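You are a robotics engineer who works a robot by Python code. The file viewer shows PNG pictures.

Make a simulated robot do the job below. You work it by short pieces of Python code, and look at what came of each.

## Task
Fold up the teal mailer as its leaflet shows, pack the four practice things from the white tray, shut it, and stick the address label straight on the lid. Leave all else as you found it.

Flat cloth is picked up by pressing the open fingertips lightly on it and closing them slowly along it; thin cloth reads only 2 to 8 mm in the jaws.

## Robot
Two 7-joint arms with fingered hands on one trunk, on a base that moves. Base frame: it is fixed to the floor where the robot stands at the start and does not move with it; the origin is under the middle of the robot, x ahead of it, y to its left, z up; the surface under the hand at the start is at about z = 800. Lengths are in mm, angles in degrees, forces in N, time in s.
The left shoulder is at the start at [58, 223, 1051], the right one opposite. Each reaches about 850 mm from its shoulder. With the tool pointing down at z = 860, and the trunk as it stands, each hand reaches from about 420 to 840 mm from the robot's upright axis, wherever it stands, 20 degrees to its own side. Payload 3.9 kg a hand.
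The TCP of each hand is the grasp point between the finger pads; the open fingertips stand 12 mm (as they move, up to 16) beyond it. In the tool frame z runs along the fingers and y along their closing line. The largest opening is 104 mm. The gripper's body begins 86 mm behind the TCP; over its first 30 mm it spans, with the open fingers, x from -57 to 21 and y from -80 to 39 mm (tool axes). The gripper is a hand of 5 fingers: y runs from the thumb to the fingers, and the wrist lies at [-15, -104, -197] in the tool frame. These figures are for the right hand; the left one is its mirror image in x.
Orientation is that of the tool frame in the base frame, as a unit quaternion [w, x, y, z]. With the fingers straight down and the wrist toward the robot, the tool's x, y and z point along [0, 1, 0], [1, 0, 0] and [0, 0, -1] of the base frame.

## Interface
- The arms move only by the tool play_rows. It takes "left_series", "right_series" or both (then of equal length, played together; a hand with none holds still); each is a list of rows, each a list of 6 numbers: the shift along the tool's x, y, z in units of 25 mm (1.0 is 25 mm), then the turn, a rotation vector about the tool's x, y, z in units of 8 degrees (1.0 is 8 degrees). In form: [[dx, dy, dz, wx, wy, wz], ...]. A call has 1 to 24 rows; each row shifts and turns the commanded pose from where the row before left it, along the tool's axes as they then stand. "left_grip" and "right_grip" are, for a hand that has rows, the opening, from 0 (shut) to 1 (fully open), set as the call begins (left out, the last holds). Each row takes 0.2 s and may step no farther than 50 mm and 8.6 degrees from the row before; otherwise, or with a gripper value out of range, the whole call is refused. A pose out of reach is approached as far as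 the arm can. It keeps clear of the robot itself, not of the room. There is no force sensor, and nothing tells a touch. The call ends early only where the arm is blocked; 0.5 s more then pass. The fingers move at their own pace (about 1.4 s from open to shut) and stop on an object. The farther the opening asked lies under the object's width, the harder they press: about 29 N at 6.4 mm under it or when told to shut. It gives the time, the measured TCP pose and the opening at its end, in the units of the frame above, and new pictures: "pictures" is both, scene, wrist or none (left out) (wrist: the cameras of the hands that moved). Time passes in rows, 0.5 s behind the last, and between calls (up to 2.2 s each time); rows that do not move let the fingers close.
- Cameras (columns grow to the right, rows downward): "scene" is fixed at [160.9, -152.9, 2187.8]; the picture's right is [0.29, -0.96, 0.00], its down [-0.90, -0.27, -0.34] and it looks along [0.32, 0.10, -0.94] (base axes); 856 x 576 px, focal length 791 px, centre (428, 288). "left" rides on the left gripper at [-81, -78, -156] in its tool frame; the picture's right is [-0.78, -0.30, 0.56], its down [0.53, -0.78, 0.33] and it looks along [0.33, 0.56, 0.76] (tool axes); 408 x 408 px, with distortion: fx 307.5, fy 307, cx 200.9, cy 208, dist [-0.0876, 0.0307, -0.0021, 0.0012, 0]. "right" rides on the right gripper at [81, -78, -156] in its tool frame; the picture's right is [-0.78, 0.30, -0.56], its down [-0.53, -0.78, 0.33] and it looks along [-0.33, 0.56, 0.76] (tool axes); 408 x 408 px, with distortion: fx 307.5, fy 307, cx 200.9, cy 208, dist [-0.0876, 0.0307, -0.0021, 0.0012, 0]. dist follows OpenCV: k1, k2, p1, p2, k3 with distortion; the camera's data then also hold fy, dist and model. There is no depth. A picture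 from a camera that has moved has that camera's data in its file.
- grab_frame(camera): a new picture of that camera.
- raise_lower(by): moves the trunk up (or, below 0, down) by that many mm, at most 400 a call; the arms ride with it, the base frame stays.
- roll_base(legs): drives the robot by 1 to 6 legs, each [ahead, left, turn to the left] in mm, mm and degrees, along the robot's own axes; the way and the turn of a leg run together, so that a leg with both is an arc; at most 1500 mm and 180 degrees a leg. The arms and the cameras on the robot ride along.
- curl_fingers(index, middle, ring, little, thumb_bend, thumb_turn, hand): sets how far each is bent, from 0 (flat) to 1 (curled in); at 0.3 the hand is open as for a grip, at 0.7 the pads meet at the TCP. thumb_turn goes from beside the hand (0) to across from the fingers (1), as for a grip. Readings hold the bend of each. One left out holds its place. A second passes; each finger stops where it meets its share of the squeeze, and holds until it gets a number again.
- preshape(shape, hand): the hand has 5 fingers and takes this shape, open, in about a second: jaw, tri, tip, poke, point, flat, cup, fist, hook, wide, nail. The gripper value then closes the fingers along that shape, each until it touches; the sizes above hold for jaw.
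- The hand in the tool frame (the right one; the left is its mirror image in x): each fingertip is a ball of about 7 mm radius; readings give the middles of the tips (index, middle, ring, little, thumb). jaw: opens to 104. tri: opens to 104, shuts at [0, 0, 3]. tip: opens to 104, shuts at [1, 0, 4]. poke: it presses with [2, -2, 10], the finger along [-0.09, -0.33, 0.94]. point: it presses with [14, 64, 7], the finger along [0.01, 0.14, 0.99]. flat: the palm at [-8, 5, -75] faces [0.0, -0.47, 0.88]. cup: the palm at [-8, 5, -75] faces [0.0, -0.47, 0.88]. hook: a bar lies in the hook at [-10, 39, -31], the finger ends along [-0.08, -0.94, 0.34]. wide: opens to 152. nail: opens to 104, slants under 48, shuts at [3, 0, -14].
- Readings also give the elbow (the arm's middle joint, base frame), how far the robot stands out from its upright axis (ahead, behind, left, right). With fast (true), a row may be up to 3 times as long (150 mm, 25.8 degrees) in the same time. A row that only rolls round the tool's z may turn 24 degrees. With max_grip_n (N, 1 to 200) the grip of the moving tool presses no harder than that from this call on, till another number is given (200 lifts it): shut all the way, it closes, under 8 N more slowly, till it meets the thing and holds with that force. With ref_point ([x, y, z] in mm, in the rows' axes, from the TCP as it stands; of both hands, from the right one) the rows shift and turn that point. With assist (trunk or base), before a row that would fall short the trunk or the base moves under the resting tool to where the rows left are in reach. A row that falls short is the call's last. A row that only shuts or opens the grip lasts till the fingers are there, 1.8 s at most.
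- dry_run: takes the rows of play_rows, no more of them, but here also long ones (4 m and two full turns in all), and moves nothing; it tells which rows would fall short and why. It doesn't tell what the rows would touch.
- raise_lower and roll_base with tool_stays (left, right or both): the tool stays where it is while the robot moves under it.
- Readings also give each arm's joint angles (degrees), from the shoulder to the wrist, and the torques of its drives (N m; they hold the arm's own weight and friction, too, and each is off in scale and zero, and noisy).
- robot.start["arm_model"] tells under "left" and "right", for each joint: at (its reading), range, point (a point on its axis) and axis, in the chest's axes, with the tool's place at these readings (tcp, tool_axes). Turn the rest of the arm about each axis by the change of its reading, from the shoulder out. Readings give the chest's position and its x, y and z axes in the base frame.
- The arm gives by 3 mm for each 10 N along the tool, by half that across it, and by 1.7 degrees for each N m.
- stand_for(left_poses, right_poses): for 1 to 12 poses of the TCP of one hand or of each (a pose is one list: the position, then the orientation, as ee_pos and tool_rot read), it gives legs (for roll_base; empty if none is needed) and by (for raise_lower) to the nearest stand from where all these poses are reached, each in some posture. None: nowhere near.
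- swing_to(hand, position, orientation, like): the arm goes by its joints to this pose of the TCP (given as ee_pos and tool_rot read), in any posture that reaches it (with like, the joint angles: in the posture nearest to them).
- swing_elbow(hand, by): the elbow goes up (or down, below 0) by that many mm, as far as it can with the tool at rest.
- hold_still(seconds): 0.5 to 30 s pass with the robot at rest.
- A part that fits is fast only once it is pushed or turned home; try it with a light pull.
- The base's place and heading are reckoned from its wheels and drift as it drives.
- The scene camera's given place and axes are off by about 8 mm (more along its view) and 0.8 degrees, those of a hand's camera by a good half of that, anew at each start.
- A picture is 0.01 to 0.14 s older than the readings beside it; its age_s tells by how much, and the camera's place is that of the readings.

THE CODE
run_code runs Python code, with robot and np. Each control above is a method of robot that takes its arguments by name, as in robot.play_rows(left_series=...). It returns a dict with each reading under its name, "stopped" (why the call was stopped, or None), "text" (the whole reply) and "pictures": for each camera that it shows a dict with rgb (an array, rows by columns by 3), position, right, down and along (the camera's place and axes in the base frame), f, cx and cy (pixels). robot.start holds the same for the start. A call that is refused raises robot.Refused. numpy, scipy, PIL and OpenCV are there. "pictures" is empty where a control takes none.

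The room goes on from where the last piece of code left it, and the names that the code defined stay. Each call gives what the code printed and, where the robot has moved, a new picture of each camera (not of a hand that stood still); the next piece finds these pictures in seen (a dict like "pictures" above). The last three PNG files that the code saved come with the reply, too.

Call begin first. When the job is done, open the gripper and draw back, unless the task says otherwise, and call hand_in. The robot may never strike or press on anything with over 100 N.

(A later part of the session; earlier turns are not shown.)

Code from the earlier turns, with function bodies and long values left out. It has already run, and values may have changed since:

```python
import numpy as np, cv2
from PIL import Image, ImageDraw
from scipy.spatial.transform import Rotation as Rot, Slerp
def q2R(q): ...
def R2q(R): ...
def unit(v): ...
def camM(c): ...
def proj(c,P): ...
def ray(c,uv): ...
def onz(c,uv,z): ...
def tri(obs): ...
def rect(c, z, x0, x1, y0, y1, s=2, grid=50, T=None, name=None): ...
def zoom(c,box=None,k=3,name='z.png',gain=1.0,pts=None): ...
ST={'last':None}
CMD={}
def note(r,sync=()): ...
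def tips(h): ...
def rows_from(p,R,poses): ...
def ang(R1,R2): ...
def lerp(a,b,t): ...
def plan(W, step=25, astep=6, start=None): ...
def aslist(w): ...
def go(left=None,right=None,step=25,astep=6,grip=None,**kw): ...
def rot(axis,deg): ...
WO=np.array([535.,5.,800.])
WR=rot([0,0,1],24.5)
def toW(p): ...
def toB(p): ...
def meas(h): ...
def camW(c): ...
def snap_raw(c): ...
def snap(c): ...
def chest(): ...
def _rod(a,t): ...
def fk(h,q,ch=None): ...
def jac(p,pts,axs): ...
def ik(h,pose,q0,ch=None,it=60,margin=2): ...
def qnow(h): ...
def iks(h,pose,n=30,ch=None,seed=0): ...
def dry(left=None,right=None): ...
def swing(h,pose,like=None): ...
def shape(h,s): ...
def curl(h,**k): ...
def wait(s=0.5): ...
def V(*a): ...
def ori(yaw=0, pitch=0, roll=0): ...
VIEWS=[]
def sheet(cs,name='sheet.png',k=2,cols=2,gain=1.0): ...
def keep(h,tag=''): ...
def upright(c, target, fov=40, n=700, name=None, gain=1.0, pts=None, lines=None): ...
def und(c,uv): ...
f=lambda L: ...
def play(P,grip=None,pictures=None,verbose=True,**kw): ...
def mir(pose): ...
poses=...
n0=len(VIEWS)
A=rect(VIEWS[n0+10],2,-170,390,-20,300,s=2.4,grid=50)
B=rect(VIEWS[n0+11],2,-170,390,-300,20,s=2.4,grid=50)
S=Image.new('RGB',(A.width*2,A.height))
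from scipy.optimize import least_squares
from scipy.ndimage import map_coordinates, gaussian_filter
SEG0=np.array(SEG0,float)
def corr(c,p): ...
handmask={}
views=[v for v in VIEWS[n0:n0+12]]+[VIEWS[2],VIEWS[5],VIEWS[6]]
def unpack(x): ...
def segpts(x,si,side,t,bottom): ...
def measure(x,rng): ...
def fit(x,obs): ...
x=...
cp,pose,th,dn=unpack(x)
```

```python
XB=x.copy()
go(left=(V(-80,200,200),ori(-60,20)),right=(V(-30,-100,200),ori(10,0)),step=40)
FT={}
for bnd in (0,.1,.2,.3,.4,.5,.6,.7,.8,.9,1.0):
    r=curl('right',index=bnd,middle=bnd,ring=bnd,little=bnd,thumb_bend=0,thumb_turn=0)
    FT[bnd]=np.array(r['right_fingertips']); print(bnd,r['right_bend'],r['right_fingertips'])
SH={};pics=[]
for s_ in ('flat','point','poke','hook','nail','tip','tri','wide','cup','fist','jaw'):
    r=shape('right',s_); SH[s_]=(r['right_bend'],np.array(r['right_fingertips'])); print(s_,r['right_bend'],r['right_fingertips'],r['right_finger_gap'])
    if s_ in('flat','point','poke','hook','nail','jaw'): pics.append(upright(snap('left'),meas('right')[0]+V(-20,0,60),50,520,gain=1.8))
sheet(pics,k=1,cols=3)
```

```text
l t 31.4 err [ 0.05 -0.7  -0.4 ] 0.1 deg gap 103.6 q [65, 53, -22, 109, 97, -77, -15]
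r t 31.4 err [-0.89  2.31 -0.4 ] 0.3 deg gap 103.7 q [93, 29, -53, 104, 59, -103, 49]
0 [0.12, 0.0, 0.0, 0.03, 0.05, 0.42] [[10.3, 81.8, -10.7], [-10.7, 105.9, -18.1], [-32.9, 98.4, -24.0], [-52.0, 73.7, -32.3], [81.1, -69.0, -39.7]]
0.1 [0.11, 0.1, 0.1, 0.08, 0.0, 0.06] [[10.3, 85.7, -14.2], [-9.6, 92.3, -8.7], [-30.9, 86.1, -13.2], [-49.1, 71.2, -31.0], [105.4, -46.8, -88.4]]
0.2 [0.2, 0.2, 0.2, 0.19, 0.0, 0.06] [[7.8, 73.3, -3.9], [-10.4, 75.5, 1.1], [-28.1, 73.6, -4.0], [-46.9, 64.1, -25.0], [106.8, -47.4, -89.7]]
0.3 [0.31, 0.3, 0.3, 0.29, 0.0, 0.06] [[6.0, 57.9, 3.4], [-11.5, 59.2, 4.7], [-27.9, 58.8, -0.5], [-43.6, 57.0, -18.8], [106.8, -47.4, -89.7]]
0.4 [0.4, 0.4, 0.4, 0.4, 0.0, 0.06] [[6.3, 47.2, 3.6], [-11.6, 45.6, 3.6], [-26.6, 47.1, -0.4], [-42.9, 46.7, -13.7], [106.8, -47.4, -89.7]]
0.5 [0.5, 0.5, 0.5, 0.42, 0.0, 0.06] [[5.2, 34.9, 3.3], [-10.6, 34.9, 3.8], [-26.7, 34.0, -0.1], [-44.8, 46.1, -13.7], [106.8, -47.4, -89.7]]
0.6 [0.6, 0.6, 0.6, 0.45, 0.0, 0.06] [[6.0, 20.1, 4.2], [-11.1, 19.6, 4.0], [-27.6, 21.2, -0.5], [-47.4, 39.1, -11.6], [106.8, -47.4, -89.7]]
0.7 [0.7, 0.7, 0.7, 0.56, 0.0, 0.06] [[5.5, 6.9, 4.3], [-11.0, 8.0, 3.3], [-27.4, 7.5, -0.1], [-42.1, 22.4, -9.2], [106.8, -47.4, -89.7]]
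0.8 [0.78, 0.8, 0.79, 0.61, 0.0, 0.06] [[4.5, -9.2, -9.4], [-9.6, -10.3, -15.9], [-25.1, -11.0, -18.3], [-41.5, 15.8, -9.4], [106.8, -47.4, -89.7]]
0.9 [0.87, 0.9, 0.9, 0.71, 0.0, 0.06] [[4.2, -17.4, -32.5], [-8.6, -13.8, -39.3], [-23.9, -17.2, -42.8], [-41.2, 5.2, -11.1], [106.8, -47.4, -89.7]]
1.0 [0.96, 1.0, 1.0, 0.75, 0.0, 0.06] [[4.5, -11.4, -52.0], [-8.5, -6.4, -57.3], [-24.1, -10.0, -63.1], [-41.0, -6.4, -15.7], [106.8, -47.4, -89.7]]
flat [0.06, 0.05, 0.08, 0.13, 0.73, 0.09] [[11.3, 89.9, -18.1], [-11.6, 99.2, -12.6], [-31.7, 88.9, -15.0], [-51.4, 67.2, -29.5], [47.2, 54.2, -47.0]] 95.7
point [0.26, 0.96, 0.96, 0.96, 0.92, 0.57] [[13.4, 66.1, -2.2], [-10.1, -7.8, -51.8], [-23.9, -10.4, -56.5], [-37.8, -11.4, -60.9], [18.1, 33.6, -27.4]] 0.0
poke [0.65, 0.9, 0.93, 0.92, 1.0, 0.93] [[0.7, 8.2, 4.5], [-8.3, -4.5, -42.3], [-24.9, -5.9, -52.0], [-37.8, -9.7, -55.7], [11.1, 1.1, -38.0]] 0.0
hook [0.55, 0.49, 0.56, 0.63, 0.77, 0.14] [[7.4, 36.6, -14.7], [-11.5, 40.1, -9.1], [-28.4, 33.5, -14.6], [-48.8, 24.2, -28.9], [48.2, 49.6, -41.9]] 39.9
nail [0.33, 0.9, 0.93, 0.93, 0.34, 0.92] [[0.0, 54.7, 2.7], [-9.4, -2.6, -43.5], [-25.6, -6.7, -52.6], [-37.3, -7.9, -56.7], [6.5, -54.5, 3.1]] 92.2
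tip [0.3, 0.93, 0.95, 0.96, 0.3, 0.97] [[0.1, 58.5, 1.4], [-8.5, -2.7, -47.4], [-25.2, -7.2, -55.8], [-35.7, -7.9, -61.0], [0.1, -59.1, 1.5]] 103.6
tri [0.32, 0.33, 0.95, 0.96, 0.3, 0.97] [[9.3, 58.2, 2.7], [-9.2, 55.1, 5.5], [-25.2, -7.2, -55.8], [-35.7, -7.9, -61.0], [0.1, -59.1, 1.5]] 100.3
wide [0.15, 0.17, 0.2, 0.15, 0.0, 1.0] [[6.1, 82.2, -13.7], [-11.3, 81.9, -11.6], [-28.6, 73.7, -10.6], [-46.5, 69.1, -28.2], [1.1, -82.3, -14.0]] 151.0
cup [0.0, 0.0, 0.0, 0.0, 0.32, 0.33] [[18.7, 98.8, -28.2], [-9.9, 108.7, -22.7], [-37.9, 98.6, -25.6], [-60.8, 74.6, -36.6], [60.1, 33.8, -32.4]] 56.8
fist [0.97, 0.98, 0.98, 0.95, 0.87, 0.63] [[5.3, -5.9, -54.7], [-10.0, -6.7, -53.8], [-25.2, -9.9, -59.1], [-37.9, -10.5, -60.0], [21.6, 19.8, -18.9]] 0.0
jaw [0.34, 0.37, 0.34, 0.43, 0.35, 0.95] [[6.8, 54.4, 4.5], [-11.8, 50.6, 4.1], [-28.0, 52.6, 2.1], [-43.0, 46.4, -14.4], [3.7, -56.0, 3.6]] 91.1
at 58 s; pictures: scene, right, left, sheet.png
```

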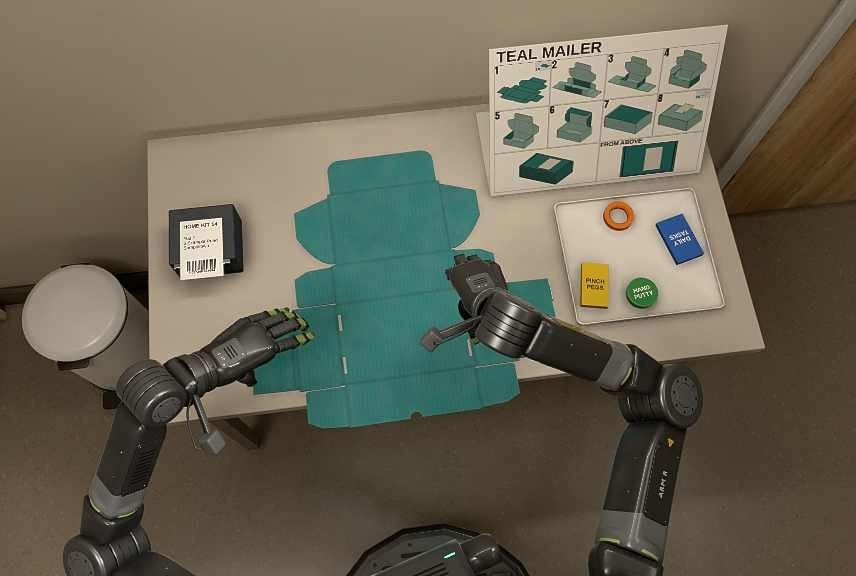

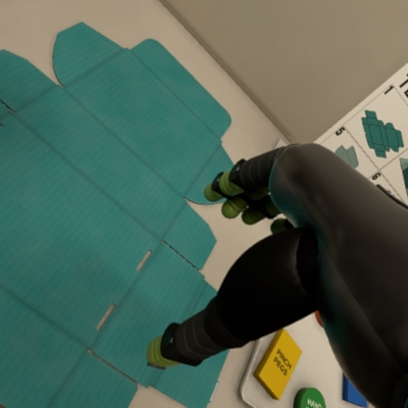

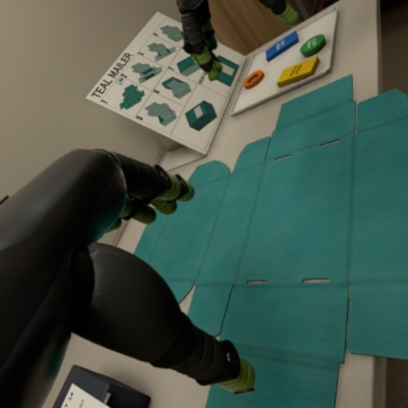

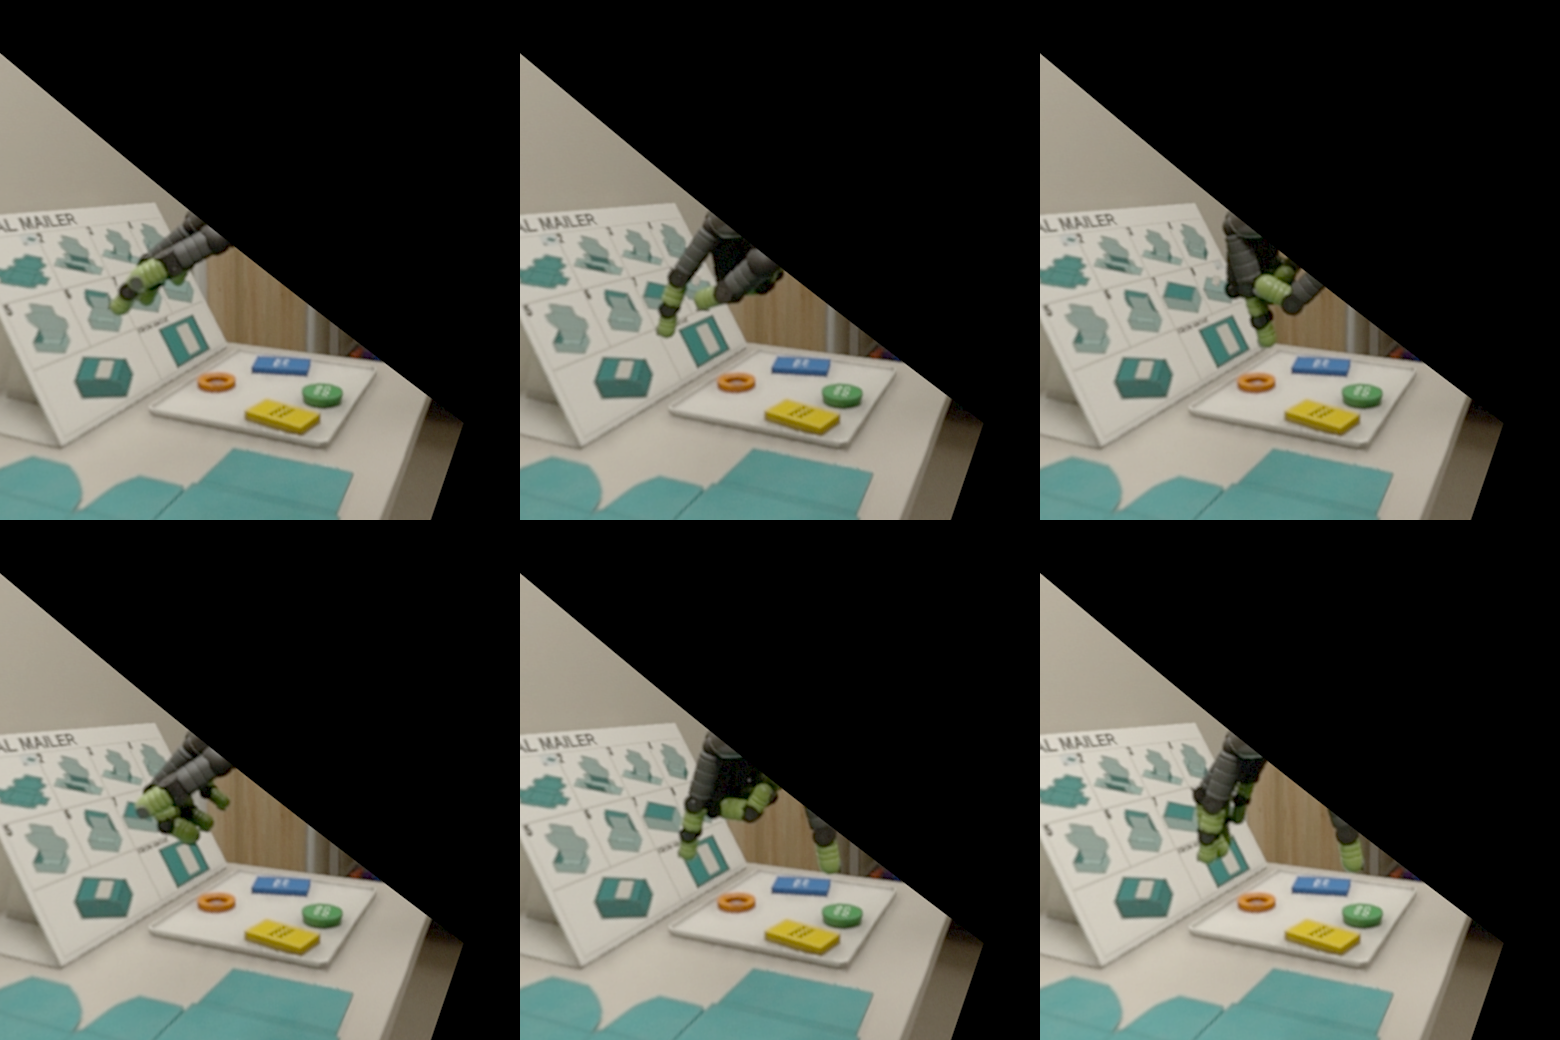

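```python
CP=unpack(XB)[0]
def snap(c): return corr(snap_raw(c),CP[c])
CAMT={}
for h in ('left','right'):
    v=[v for v in VIEWS if v['hand']==h][-1]; p,R=v['tool']; c=corr(v,CP[h]); CAMT[h]=(R.T@(c['position']-p),camM(c)@R)
print(CAMT)
def lookpose(h,cpos,target,Rref,pix=None):
    pix=pix or ((290,150) if h=='left' else (112,150))
    d=CAMT[h][1].T@unit([(pix[0]-200.9)/307.5,(pix[1]-208)/307,1]); w=unit(np.array(target,float)-cpos)
    a=Rref@d; ax=np.cross(a,w); R=rot(ax,np.degrees(np.arctan2(np.linalg.norm(ax),a@w)))@Rref
    return (np.array(cpos,float)-R@CAMT[h][0],R)
def toolrect(c,h,xplane=0,s=2.2,gain=1.8):
    p,R=meas(h); T=(p,np.c_[-R[:,2],R[:,1],R[:,0]])
    return rect(dict(c,rgb=(255*(c['rgb']/255.)**(1/gain)).astype(np.uint8)),xplane,-30,220,-130,125,s=s,grid=20,T=T)
pl=lookpose('left',V(-60,300,230),V(-10,-60,190),ori(-40,30),pix=(300,190)); print(pl)
dry(left=pl,right=(V(10,-60,120),ori(0,0)))
go(left=pl,right=(V(10,-60,120),ori(0,0)),step=40)
ims=[]
for s_ in ('flat','point','poke','nail','tip','jaw'):
    shape('right',s_); r=wait(1.5); SH[s_]=(r['right_bend'],np.array(r['right_fingertips'])); print(s_,r['right_bend'],r['right_fingertips'],r['right_finger_gap'])
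    ims.append(toolrect(snap('left'),'right',5))
def sheet2(ims,cols,name='sheet.png'):
    w=max(i.width for i in ims);hh=max(i.height for i in ims)
    S=Image.new('RGB',(w*min(cols,len(ims)),hh*((len(ims)+cols-1)//cols)))
    for i,im in enumerate(ims): S.paste(im,((i%cols)*w,(i//cols)*hh))
    S.save(name)
sheet2(ims,3)
```

```text
{'left': (array([ -78.79,  -72.84, -157.47]), array([[-0.77, -0.3 ,  0.56],
       [ 0.54, -0.78,  0.33],
       [ 0.34,  0.55,  0.76]])), 'right': (array([  79.21,  -79.52, -159.81]), array([[-0.78,  0.3 , -0.55],
       [-0.54, -0.77,  0.33],
       [-0.33,  0.56,  0.76]]))}
(array([ 28.01, 137.59, 183.23]), array([[ 0.96,  0.27, -0.05],
       [ 0.11, -0.54, -0.84],
       [-0.25,  0.8 , -0.54]]))
every row is in reach
left fingertips at the last pose, as now bent (base frame): [[527.0, 114.0, 1029.0], [542.0, 122.0, 1025.0], [556.0, 133.0, 1024.0], [561.0, 156.0, 1029.0], [478.0, 163.0, 935.0]]
right fingertips at the last pose, as now bent (base frame): [[619.0, -16.0, 917.0], [626.0, -32.0, 916.0], [634.0, -47.0, 920.0], [638.0, -62.0, 938.0], [515.0, -70.0, 918.0]]
l t 60.5 err [ 1.55 -0.4   1.07] 0.6 deg gap 103.6 q [65, 25, -16, 63, 119, -81, -52]
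r t 60.5 err [-0.25  0.61  0.6 ] 0.3 deg gap 99.3 q [87, 22, -60, 97, 45, -99, 59]
flat [0.0, 0.0, 0.0, 0.0, 0.7, 0.0] [[12.4, 95.8, -25.1], [-10.3, 106.2, -19.9], [-33.1, 97.7, -24.0], [-55.1, 75.8, -35.1], [40.4, 56.8, -47.8]] 0.2
point [0.29, 1.0, 1.0, 1.0, 0.98, 0.87] [[13.3, 62.1, -0.4], [-10.0, -7.4, -56.8], [-25.2, -10.0, -63.2], [-37.5, -10.2, -67.3], [18.3, 31.0, -27.4]] 95.9
poke [0.71, 0.93, 0.95, 0.96, 1.0, 1.0] [[1.9, 1.2, 2.9], [-10.5, -3.7, -46.8], [-24.5, -7.5, -54.0], [-36.7, -7.6, -61.9], [7.3, -2.5, -40.8]] 0.0
nail [0.3, 0.93, 0.95, 0.96, 0.34, 0.97] [[-0.2, 57.8, 2.4], [-10.5, -3.7, -46.8], [-24.5, -7.5, -54.0], [-36.7, -7.6, -61.9], [0.1, -59.6, 1.3]] 98.3
tip [0.3, 0.93, 0.95, 0.96, 0.34, 0.97] [[-0.2, 57.8, 2.4], [-10.5, -3.7, -46.8], [-24.5, -7.5, -54.0], [-36.7, -7.6, -61.9], [0.1, -59.6, 1.3]] 98.3
jaw [0.3, 0.3, 0.3, 0.34, 0.34, 0.97] [[6.4, 59.0, 2.5], [-11.3, 59.5, 4.0], [-26.6, 59.7, 0.5], [-43.0, 54.4, -17.3], [0.3, -60.2, 2.2]] 96.6
at 76 s; pictures: scene, right, left, sheet.png
```

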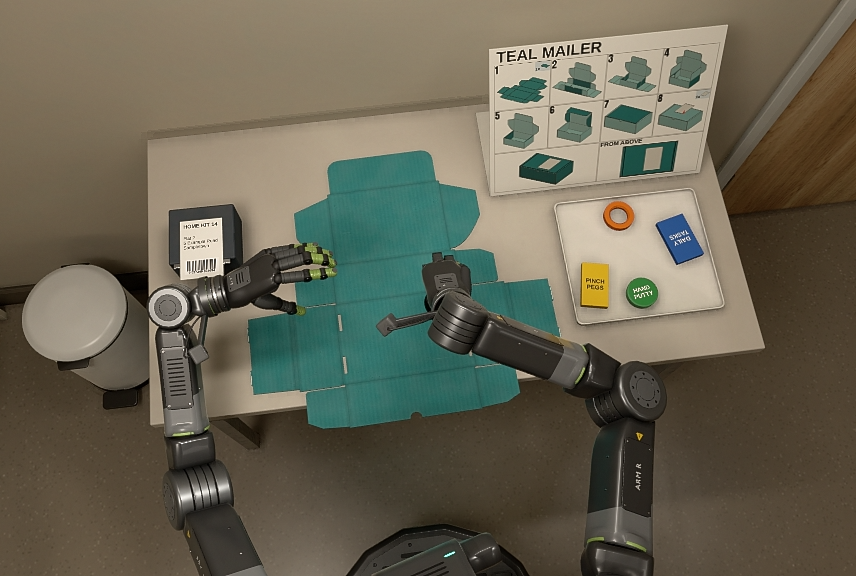

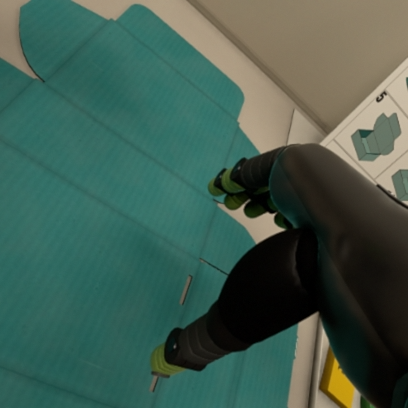

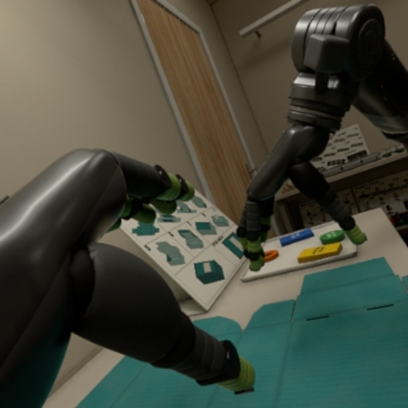

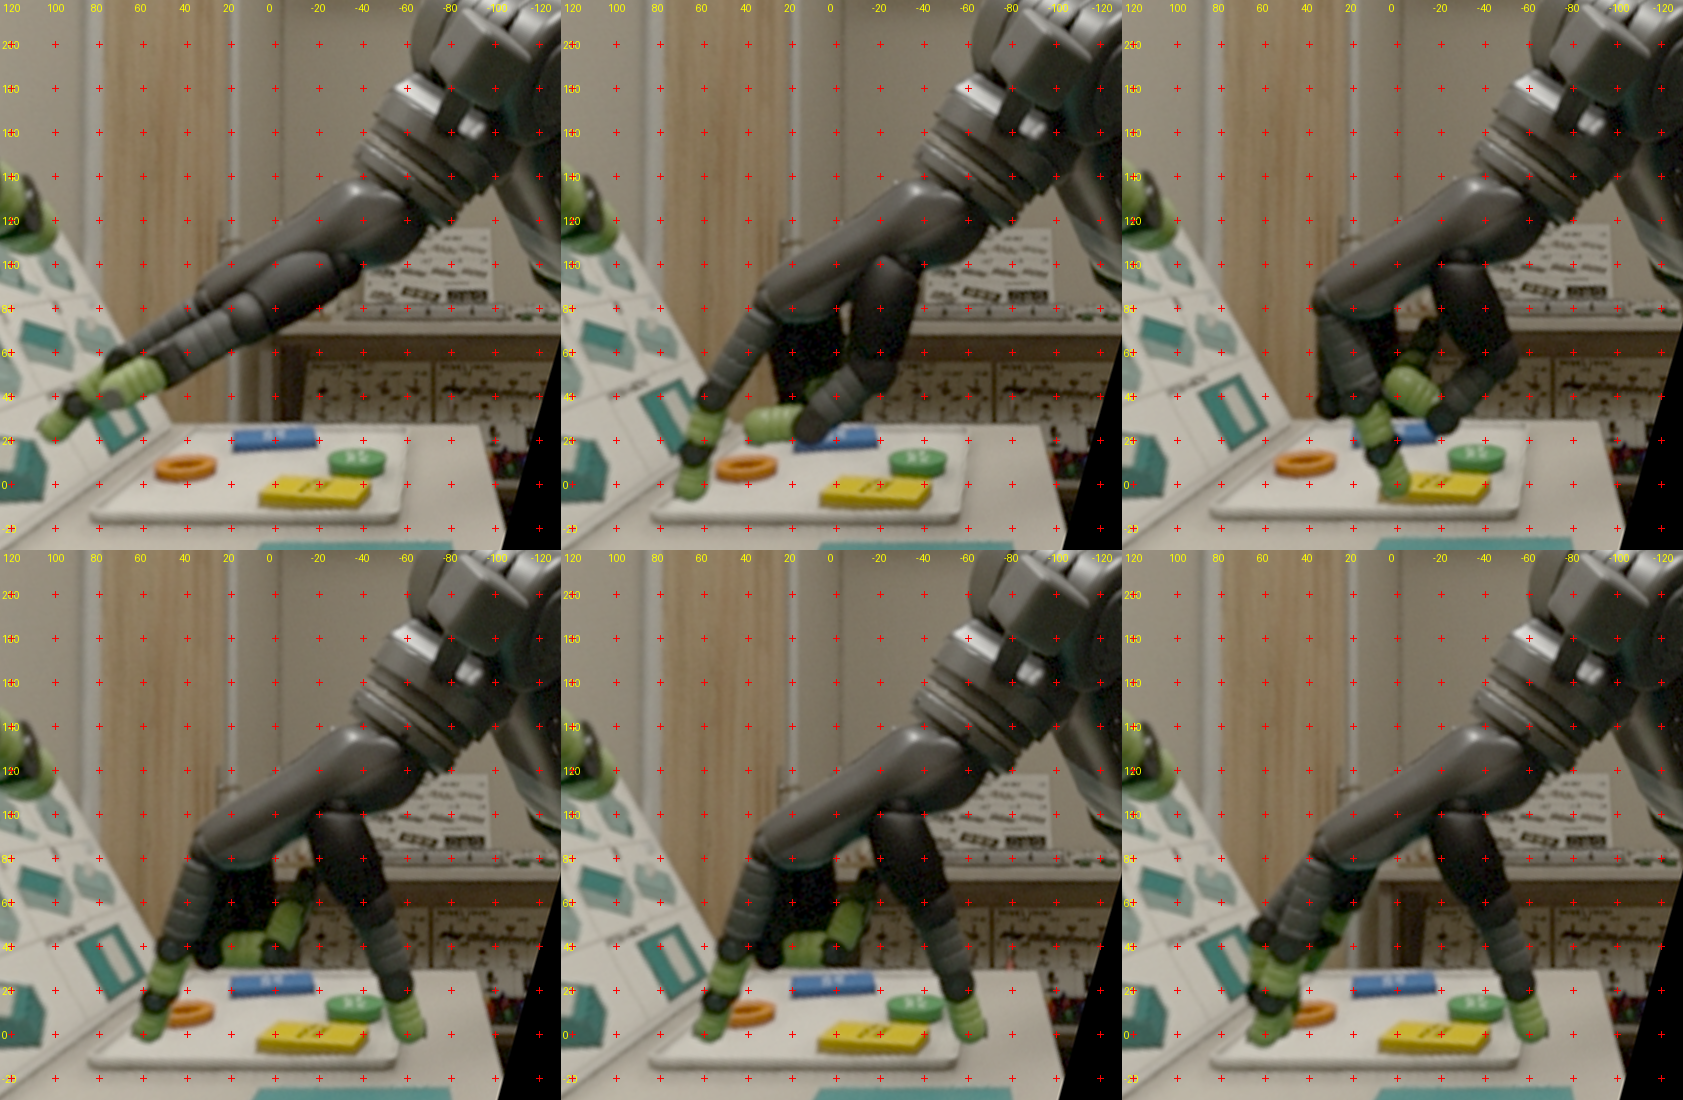

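```python
shape('right','poke'); wait(1.5)
tp=np.array(ST['last']['right_fingertips'][0]); print(tp)
def tippose(pt,R,tp): return (np.array(pt,float)-R@np.array(tp,float),R)
R=ori(10,0)
go(right=tippose(V(-10,-40,22),R,tp),step=20)
hv=snap('left'); hv_t=tips('right')[0]
for z in (18,16,14,12,10,8,6,4):
    go(right=tippose(V(-10,-40,z),R,tp),verbose=False)
    r=ST['last']; e=meas('right')[0]-CMD['right'][0]
    print(z,e,tips('right')[0],r['right_fingertips'][0],r['right_joint torques'])
    if tips('right')[0][2]-z>3: break
```

```text
[2.4 0.6 4.3]
r t 82.4 err [ 0.68 -0.79 -0.2 ] 0.2 deg gap 0.0 q [77, 25, -66, 102, 41, -87, 55]
18 [ 0.16 -1.21 -0.  ] [ -9.86 -41.22  18.  ] [2.4, 0.6, 4.3] [14.43, -0.4, 5.76, 2.06, -0.9, 0.53, -0.07]
16 [-0.78 -1.11 -0.2 ] [-10.81 -41.12  15.8 ] [2.4, 0.6, 4.3] [14.5, 0.32, 6.23, 2.81, -0.84, 0.41, 0.05]
14 [-0.1  -0.33 -0.2 ] [-10.12 -40.33  13.8 ] [2.4, 0.6, 4.3] [14.21, -0.44, 5.99, 2.87, -0.9, 0.44, -0.07]
12 [-0.64 -0.08  0.4 ] [-10.66 -40.08  12.4 ] [2.4, 0.6, 4.3] [14.7, 0.67, 6.28, 3.11, -0.99, 0.44, -0.04]
10 [-0.4   0.69 -0.2 ] [-10.42 -39.31   9.8 ] [2.4, 0.6, 4.3] [14.52, -0.73, 5.97, 2.23, -0.83, 0.41, -0.02]
8 [-1.23  0.08  1.4 ] [-13.16 -39.45  11.21] [3.2, -1.2, 2.5] [13.76, 0.72, 5.61, 2.18, -0.62, 0.35, -0.12]
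at 86 s; pictures: scene, right
```

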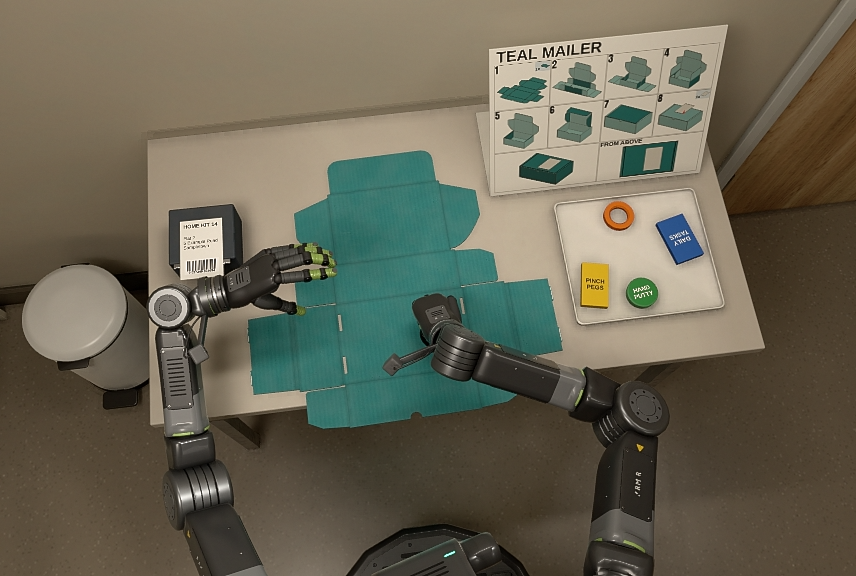

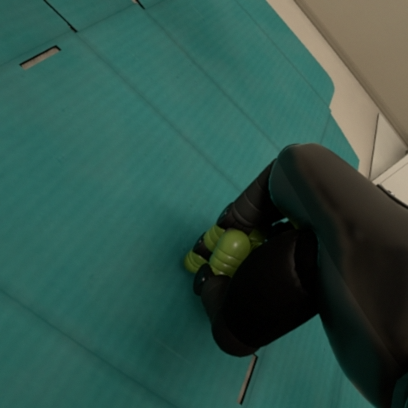

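```python
for z in (6,4,2,6,10,14,40):
    go(right=tippose(V(-10,-40,z),R,tp),verbose=False)
    r=ST['last']; e=meas('right')[0]-CMD['right'][0]
    print(z,e,tips('right')[0],r['right_fingertips'][0],r['right_bend'][0],r['right_joint torques'])
def fit(x,obs):
    groups={}
    for o in obs: groups.setdefault((o[0],o[1],o[2],o[4]),[]).append(o)
    G=[(k,np.array([o[3] for o in g]),np.array([o[5] for o in g]),g[0][6]) for k,g in groups.items()]
    def res(x):
        cp=unpack(x)[0]; cs=[corr(v,cp[v['hand']]) for v in views]; out=[]
        for (vi,si,side,bt),t,uv,nn in G:
            out.append((proj(cs[vi],segpts(x,si,side,t,bt)[0])-uv)@nn)
        pri=np.r_[x[0:3]/2,x[3:6]/.4,x[6:9]/2,x[9:12]/.4,x[12:15]/15,x[15:18]/1,(x[22]-2.8)/.3,x[23:]/3]
        return np.r_[np.concatenate(out)/1.5,pri,np.ones(30)*(x[20]-3)/.5]
    r=least_squares(res,x,loss='soft_l1',max_nfev=15); print(len(obs),np.sqrt(np.mean(r.fun[:len(obs)]**2))*1.5,np.median(np.abs(r.fun[:len(obs)]))*1.5); return r.x
x=XB.copy()
for rng in (4,4): x=fit(x,measure(x,rng))
cp,pose,th,dn=unpack(x); print(cp,pose,th); print(dn.T)
```

```text
6 [-1.37  0.25  3.7 ] [-12.66 -40.48  10.6 ] [1.9, -0.8, 3.4] 0.71 [12.07, 1.44, 4.25, 2.39, -0.38, -0.01, -0.11]
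4 [-0.86 -0.31  5.1 ] [-12.86 -40.46  11.3 ] [2.6, -1.4, 2.1] 0.72 [9.79, 0.31, 2.93, 1.16, -0.13, -0.11, -0.1]
2 [-0.77 -0.35  7.1 ] [-11.86 -41.55  11.2 ] [1.4, -0.7, 2.2] 0.72 [8.72, 0.66, 1.69, 1.46, 0.88, -0.42, -0.18]
6 [-1.12 -0.41  2.7 ] [-13.55 -39.41  10.52] [3.8, -1.6, 2.5] 0.71 [12.57, 1.42, 4.17, 1.08, -0.84, 0.01, -0.05]
10 [ 0.13 -1.53  1.1 ] [ -4.33 -42.58  10.07] [0.4, 5.9, 5.3] 0.66 [13.56, 0.84, 5.23, 1.95, -1.02, 0.3, 0.01]
14 [-0.46 -0.16  0.1 ] [ -8.4  -40.41  14.89] [1.8, 2.6, 3.5] 0.7 [15.37, -0.65, 5.57, 2.44, -0.81, 0.33, -0.13]
40 [-0.25  0.07  1.  ] [-10.82 -40.23  41.7 ] [2.2, 0.0, 3.6] 0.71 [15.96, -0.77, 6.41, 1.97, -0.76, 0.34, -0.06]
1144 0.43148754393266386 0.27973875911230167
1141 0.4277704906020833 0.28440315249717374
{'left': array([-0.71, -1.93,  7.76,  0.19, -0.03, -0.47]), 'right': array([ 0.14,  2.07, -0.65, -0.17,  0.18,  0.08]), 'scene': array([ -1.6 ,   8.4 , -21.12,   0.03,  -0.18,   0.25])} [-12.5   -0.08   3.02   0.96] 2.6414271040270747
[[-2.64  1.44 -1.61  0.31 -0.67 -0.38  0.07  1.3  -2.08 -2.5  -1.66 -4.77]
 [-2.61  1.67 -1.08  0.51 -0.1  -0.55  0.03  1.63 -1.18 -2.23 -2.94 -4.75]]
at 92 s; pictures: scene, right
```

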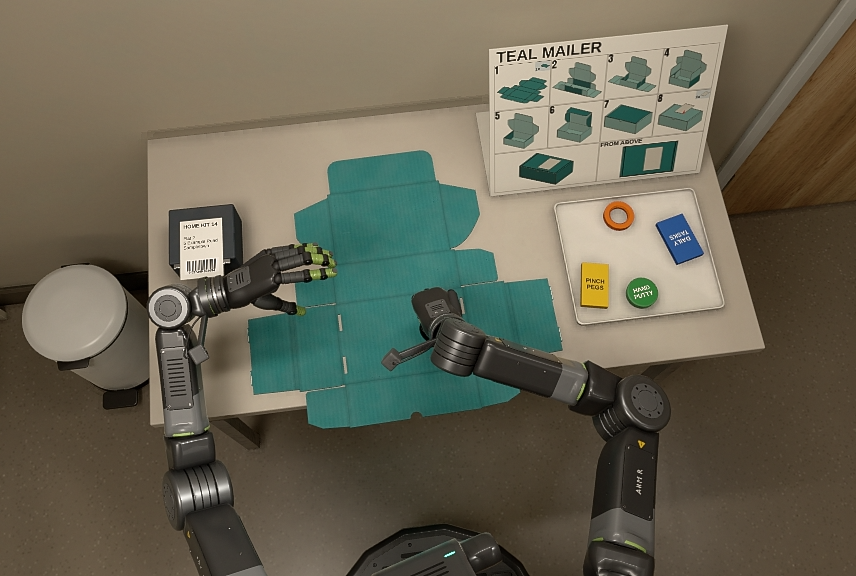

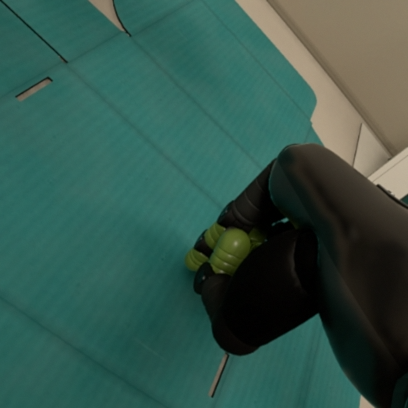

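```python
XB=x.copy(); CP=unpack(XB)[0]
# re-centre work frame on the blank
dO=V(pose[0],pose[1],0); dR=rot([0,0,1],pose[3])
for v in VIEWS:
    v['position']=(v['position']-dO)@dR
    for k in('right','down','along'): v[k]=v[k]@dR
    if 'tool' in v: v['tool']=((v['tool'][0]-dO)@dR,dR.T@v['tool'][1])
for h in CMD: CMD[h]=((CMD[h][0]-dO)@dR,dR.T@CMD[h][1])
WO=WO+WR@dO; WR=WR@dR; print(WO,WR)
for h in ('left','right'):
    v=[v for v in VIEWS if v['hand']==h][-1]; p,R=v['tool']; c=corr(v,CP[h]); CAMT[h]=(R.T@(c['position']-p),camM(c)@R)
lib4=r'''
TH=3.0; ZH=1.5
def _mx(P): return [(-a,b) for a,b in P]
def _my(P): return [(a,-b) for a,b in P]
_ear=[(82,116),(82,188),(85,191),(139,191),(152,167),(155,116)]
_dust=[(160,109),(163,125),(178,148),(200,166),(223,179),(277,179),(302,109)]
PAN={'base':(None,None,None,[(79,119),(-79,119),(-79,-119),(79,-119)]),
 'F':('base',(-79,0),(0,1),[(-79,116),(-156,116),(-156,-116),(-79,-116)]),
 'B':('base',(79,0),(0,-1),[(79,116),(158,116),(158,-116),(79,-116)]),
 'lid':('B',(158,0),(0,-1),[(158,110),(311,110),(311,-110),(158,-110)]),
 'tuck':('lid',(311,0),(0,-1),[(311,105),(362,105),(375,100),(380,87),(380,-87),(375,-100),(362,-105),(311,-105)])}
for S,sg in (('L',1),('R',-1)):
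    f=(lambda P:P) if sg>0 else _my
    PAN['EB'+S]=('B',(0,116*sg),(sg,0),f(_ear)); PAN['EF'+S]=('F',(0,116*sg),(sg,0),f(_mx(_ear)))
    PAN['S'+S]=('base',(0,119*sg),(sg,0),f([(80,119),(80,200),(-80,200),(-80,119)]))
    PAN['P'+S]=('S'+S,(0,200*sg),(sg,0),f([(76,200),(76,207),(-76,207),(-76,200)]))
    PAN['I'+S]=('P'+S,(0,207*sg),(sg,0),f([(76,207),(73,283),(-73,283),(-76,207)]))
    PAN['D'+S]=('lid',(0,109*sg),(sg,0),f(_dust))
BOX={k:0. for k in PAN}; BOX.update(x=0.,y=0.,yaw=0.)
def frames(b):
    F={'base':(V(b['x'],b['y'],b.get('z',0)),rot([0,0,1],b['yaw']))}
    for k,(par,pt,ax,poly) in PAN.items():
        if par is None: continue
        t,R=F[par]; Q=_rod(V(ax[0],ax[1],0),np.radians(b[k])); p=V(pt[0],pt[1],ZH)
        F[k]=(t+R@(p-Q@p),R@Q)
    return F
def ppt(b,k,x,y,z=ZH):
    t,R=frames(b)[k]; return t+R@V(x,y,z)
def outline(b,k,F=None,z=ZH):
    t,R=(F or frames(b))[k]; P=np.array(PAN[k][3],float); return np.c_[P,np.full(len(P),z)]@R.T+t
def _pd(Q,poly):
    A=np.array(poly,float);Bv=np.roll(A,-1,0)-A
    D=Q[:,None,:2]-A[None]; t=np.clip((D*Bv).sum(2)/(Bv*Bv).sum(1),0,1)
    d=np.linalg.norm(D-t[:,:,None]*Bv,axis=2).min(1)
    cr=Bv[None,:,0]*D[:,:,1]-Bv[None,:,1]*D[:,:,0]; ins=(cr>=0).all(1)|(cr<=0).all(1)
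    d[ins]=0; return np.hypot(d,Q[:,2]-ZH)-TH/2
MCP=np.array([[6,28,-77],[-11,31,-79],[-27,28,-77],[-41,20,-81.]])
FL=np.array([[45,26,16],[50,29,17],[47,27,16],[36,20,15.]])
def _chain(b,tip,L,side):
    d=tip-b; D=np.linalg.norm(d); ts=np.radians(np.arange(0,125,1.))
    xs=L[0]+L[1]*np.cos(ts)+L[2]*np.cos(1.7*ts); ys=L[1]*np.sin(ts)+L[2]*np.sin(1.7*ts)
    i=np.argmin(np.abs(np.hypot(xs,ys)-D)); a0=-np.arctan2(ys[i],xs[i]); e1=d/D; e2=unit(np.cross(side,e1))
    P=[b]
    for l,a in zip(L,(a0,a0+ts[i],a0+1.7*ts[i])): P.append(P[-1]+l*(np.cos(a)*e1+np.sin(a)*e2))
    P[-1]=tip; return P
def handmodel(h,ft):
    ft=np.array(ft,float).copy()
    if h=='left': ft[:,0]*=-1
    S=[];N=[]
    def seg(a,b,r0,r1,n,name):
        for t in np.linspace(0,1,n): S.append(list(a+(b-a)*t)+[r0+(r1-r0)*t]); N.append(name)
    for i,nm in enumerate(('index','middle','ring','little')):
        P=_chain(MCP[i],ft[i],FL[i],V(1,0,0)); seg(P[0],P[1],10,8.5,6,nm+'1');seg(P[1],P[2],8.5,7.5,4,nm+'2');seg(P[2],P[3]+(P[2]-P[3])*.4,7.5,7.2,2,nm+'3');seg(P[3],P[3],7,7,1,nm+'T')
        seg(V(-15+(MCP[i][0]+17)*.6,-48,-120),MCP[i],17,12,7,'palm')
    cm=V(8,-28,-100); P=_chain(cm,ft[4],(50,38,20),V(-1,0,0) if ft[4][0]<35 else V(0,.47,-.88))
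    seg(P[0],P[1],16,13,5,'thumb1');seg(P[1],P[2],11,9,5,'thumb2');seg(P[2],P[3]+(P[2]-P[3])*.4,9,8.5,2,'thumb3');seg(P[3],P[3],8,8,1,'thumbT')
    seg(V(-15,-66,-146),V(-15,-85,-171),32,32,3,'wrist');seg(V(-15,-104,-197),V(-15,-104,-197),50,50,1,'wrist')
    seg(V(15,-75,-157),V(85,-88,-172),10,10,6,'cam');seg(V(86,-86,-168),V(86,-86,-168),22,22,1,'cam')
    S=np.array(S)
    if h=='left': S[:,0]*=-1
    return S,N
def hm(h,s=None):
    if s is None: return handmodel(h,ST['last'][h+'_fingertips'])
    ft=SH[s][1].copy() if isinstance(s,str) else np.array(s,float).copy()
    if h=='left': ft[:,0]*=-1
    return handmodel(h,ft)
def tipof(h,s,i=0):
    t=SH[s][1][i].copy()
    if h=='left': t[0]*=-1
    return t
def placed(M,pose): return M[0][:,:3]@pose[1].T+pose[0]
TABX=-107.
OBST={'table':(V(-107,-660,-40),V(470,462,0)),'disp':(V(160,278,0),V(305,398,85)),'tray':(V(-25,-600,0),V(228,-322,25))}
def clear(M,pose,b=None,lim=8,skip=()):
    P=placed(M,pose); r=M[0][:,3]; out={}
    def add(k,d):
        for i in np.where(d<lim)[0]:
            if M[1][i] in skip: continue
            key=k+':'+M[1][i]; out[key]=min(out.get(key,99),round(float(d[i]),1))
    if b is not None:
        for k,(t,R) in frames(b).items(): add(k,_pd((P-t)@R,PAN[k][3])-r)
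    for k,(lo,hi) in OBST.items(): add(k,np.linalg.norm(np.maximum(0,np.maximum(lo-P,P-hi)),axis=1)-r)
    n=V(-np.cos(np.radians(25)),0,np.sin(np.radians(25))); d=(P-V(265,0,0))@n-r; d=np.hypot(np.maximum(d,0),np.maximum(0,P[:,1]+205-r)); add('leaflet',d)
    return out
def armsph(h,q):
    p,R,pts,axs=fk(h,q); S=[]
    for t in np.linspace(0,1,8): S.append(list(pts[3]+(pts[5]-pts[3])*t)+[52-8*t])
    return np.array(S)
def handgap(Ml,pl,Mr,pr):
    A=placed(Ml,pl);B=placed(Mr,pr); D=np.linalg.norm(A[:,None]-B[None],axis=2)-Ml[0][:,3][:,None]-Mr[0][:,3][None]
    i,j=np.unravel_index(D.argmin(),D.shape); return round(float(D.min()),1),Ml[1][i],Mr[1][j]
def overlay(c,b=None,box=None,k=3,hands=(),gain=1.0,name=None,only=None,pts=None):
    im=zoom(c,box,k,None,gain,pts); d=ImageDraw.Draw(im); o=V(*(box or (0,0))[:2])
    if b is not None:
        F=frames(b)
        for p in PAN:
            if only and p not in only: continue
            P=outline(b,p,F); Q=np.concatenate([np.linspace(P[i],P[(i+1)%len(P)],6) for i in range(len(P))])
            uv=proj(c,Q)
            if uv.min()<-3000: continue
            d.line([tuple(x) for x in (uv+.5-o)*k],fill=(255,230,0) if p[0] in 'FBlS' else (255,90,200),width=1)
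    for M,pose in hands:
        P=placed(M,pose); uv=(proj(c,P)+.5-o)*k; rr=M[0][:,3]*c['f']*k/((P-c['position'])@c['along'])
        for (u,v),r in zip(uv,rr):
            if r>0: d.ellipse([u-r,v-r,u+r,v+r],outline=(0,200,255))
    if name: im.save(name)
    return im
def tippose(pt,R,tp): return (np.array(pt,float)-R@np.array(tp,float),R)
def track(h,poses,q0=None,ch=None):
    q=qnow(h) if q0 is None else q0; out=[]
    for p in poses: q,e=ik(h,p,q,ch); out.append((np.round(q).astype(int).tolist(),round(e,1)))
    return out
'''
open('lib4.py','w').write(lib4); exec(lib4)
v=corr(VIEWS[n0+10],CP['left']); v2=corr(VIEWS[n0+11],CP['right']); v3=corr(VIEWS[2],CP['scene']); cl=snap('left')
sheet2([overlay(v,BOX,k=2),overlay(v2,BOX,k=2),overlay(v3,BOX,(230,130,580,440),k=2.33),overlay(cl,BOX,k=2,hands=[(hm('right'),meas('right'))],gain=1.6)],2)
```

```text
[523.66  -0.25 800.  ] [[ 0.9  -0.43  0.  ]
 [ 0.43  0.9   0.  ]
 [ 0.    0.    1.  ]]
at 92 s; pictures: sheet.png
```

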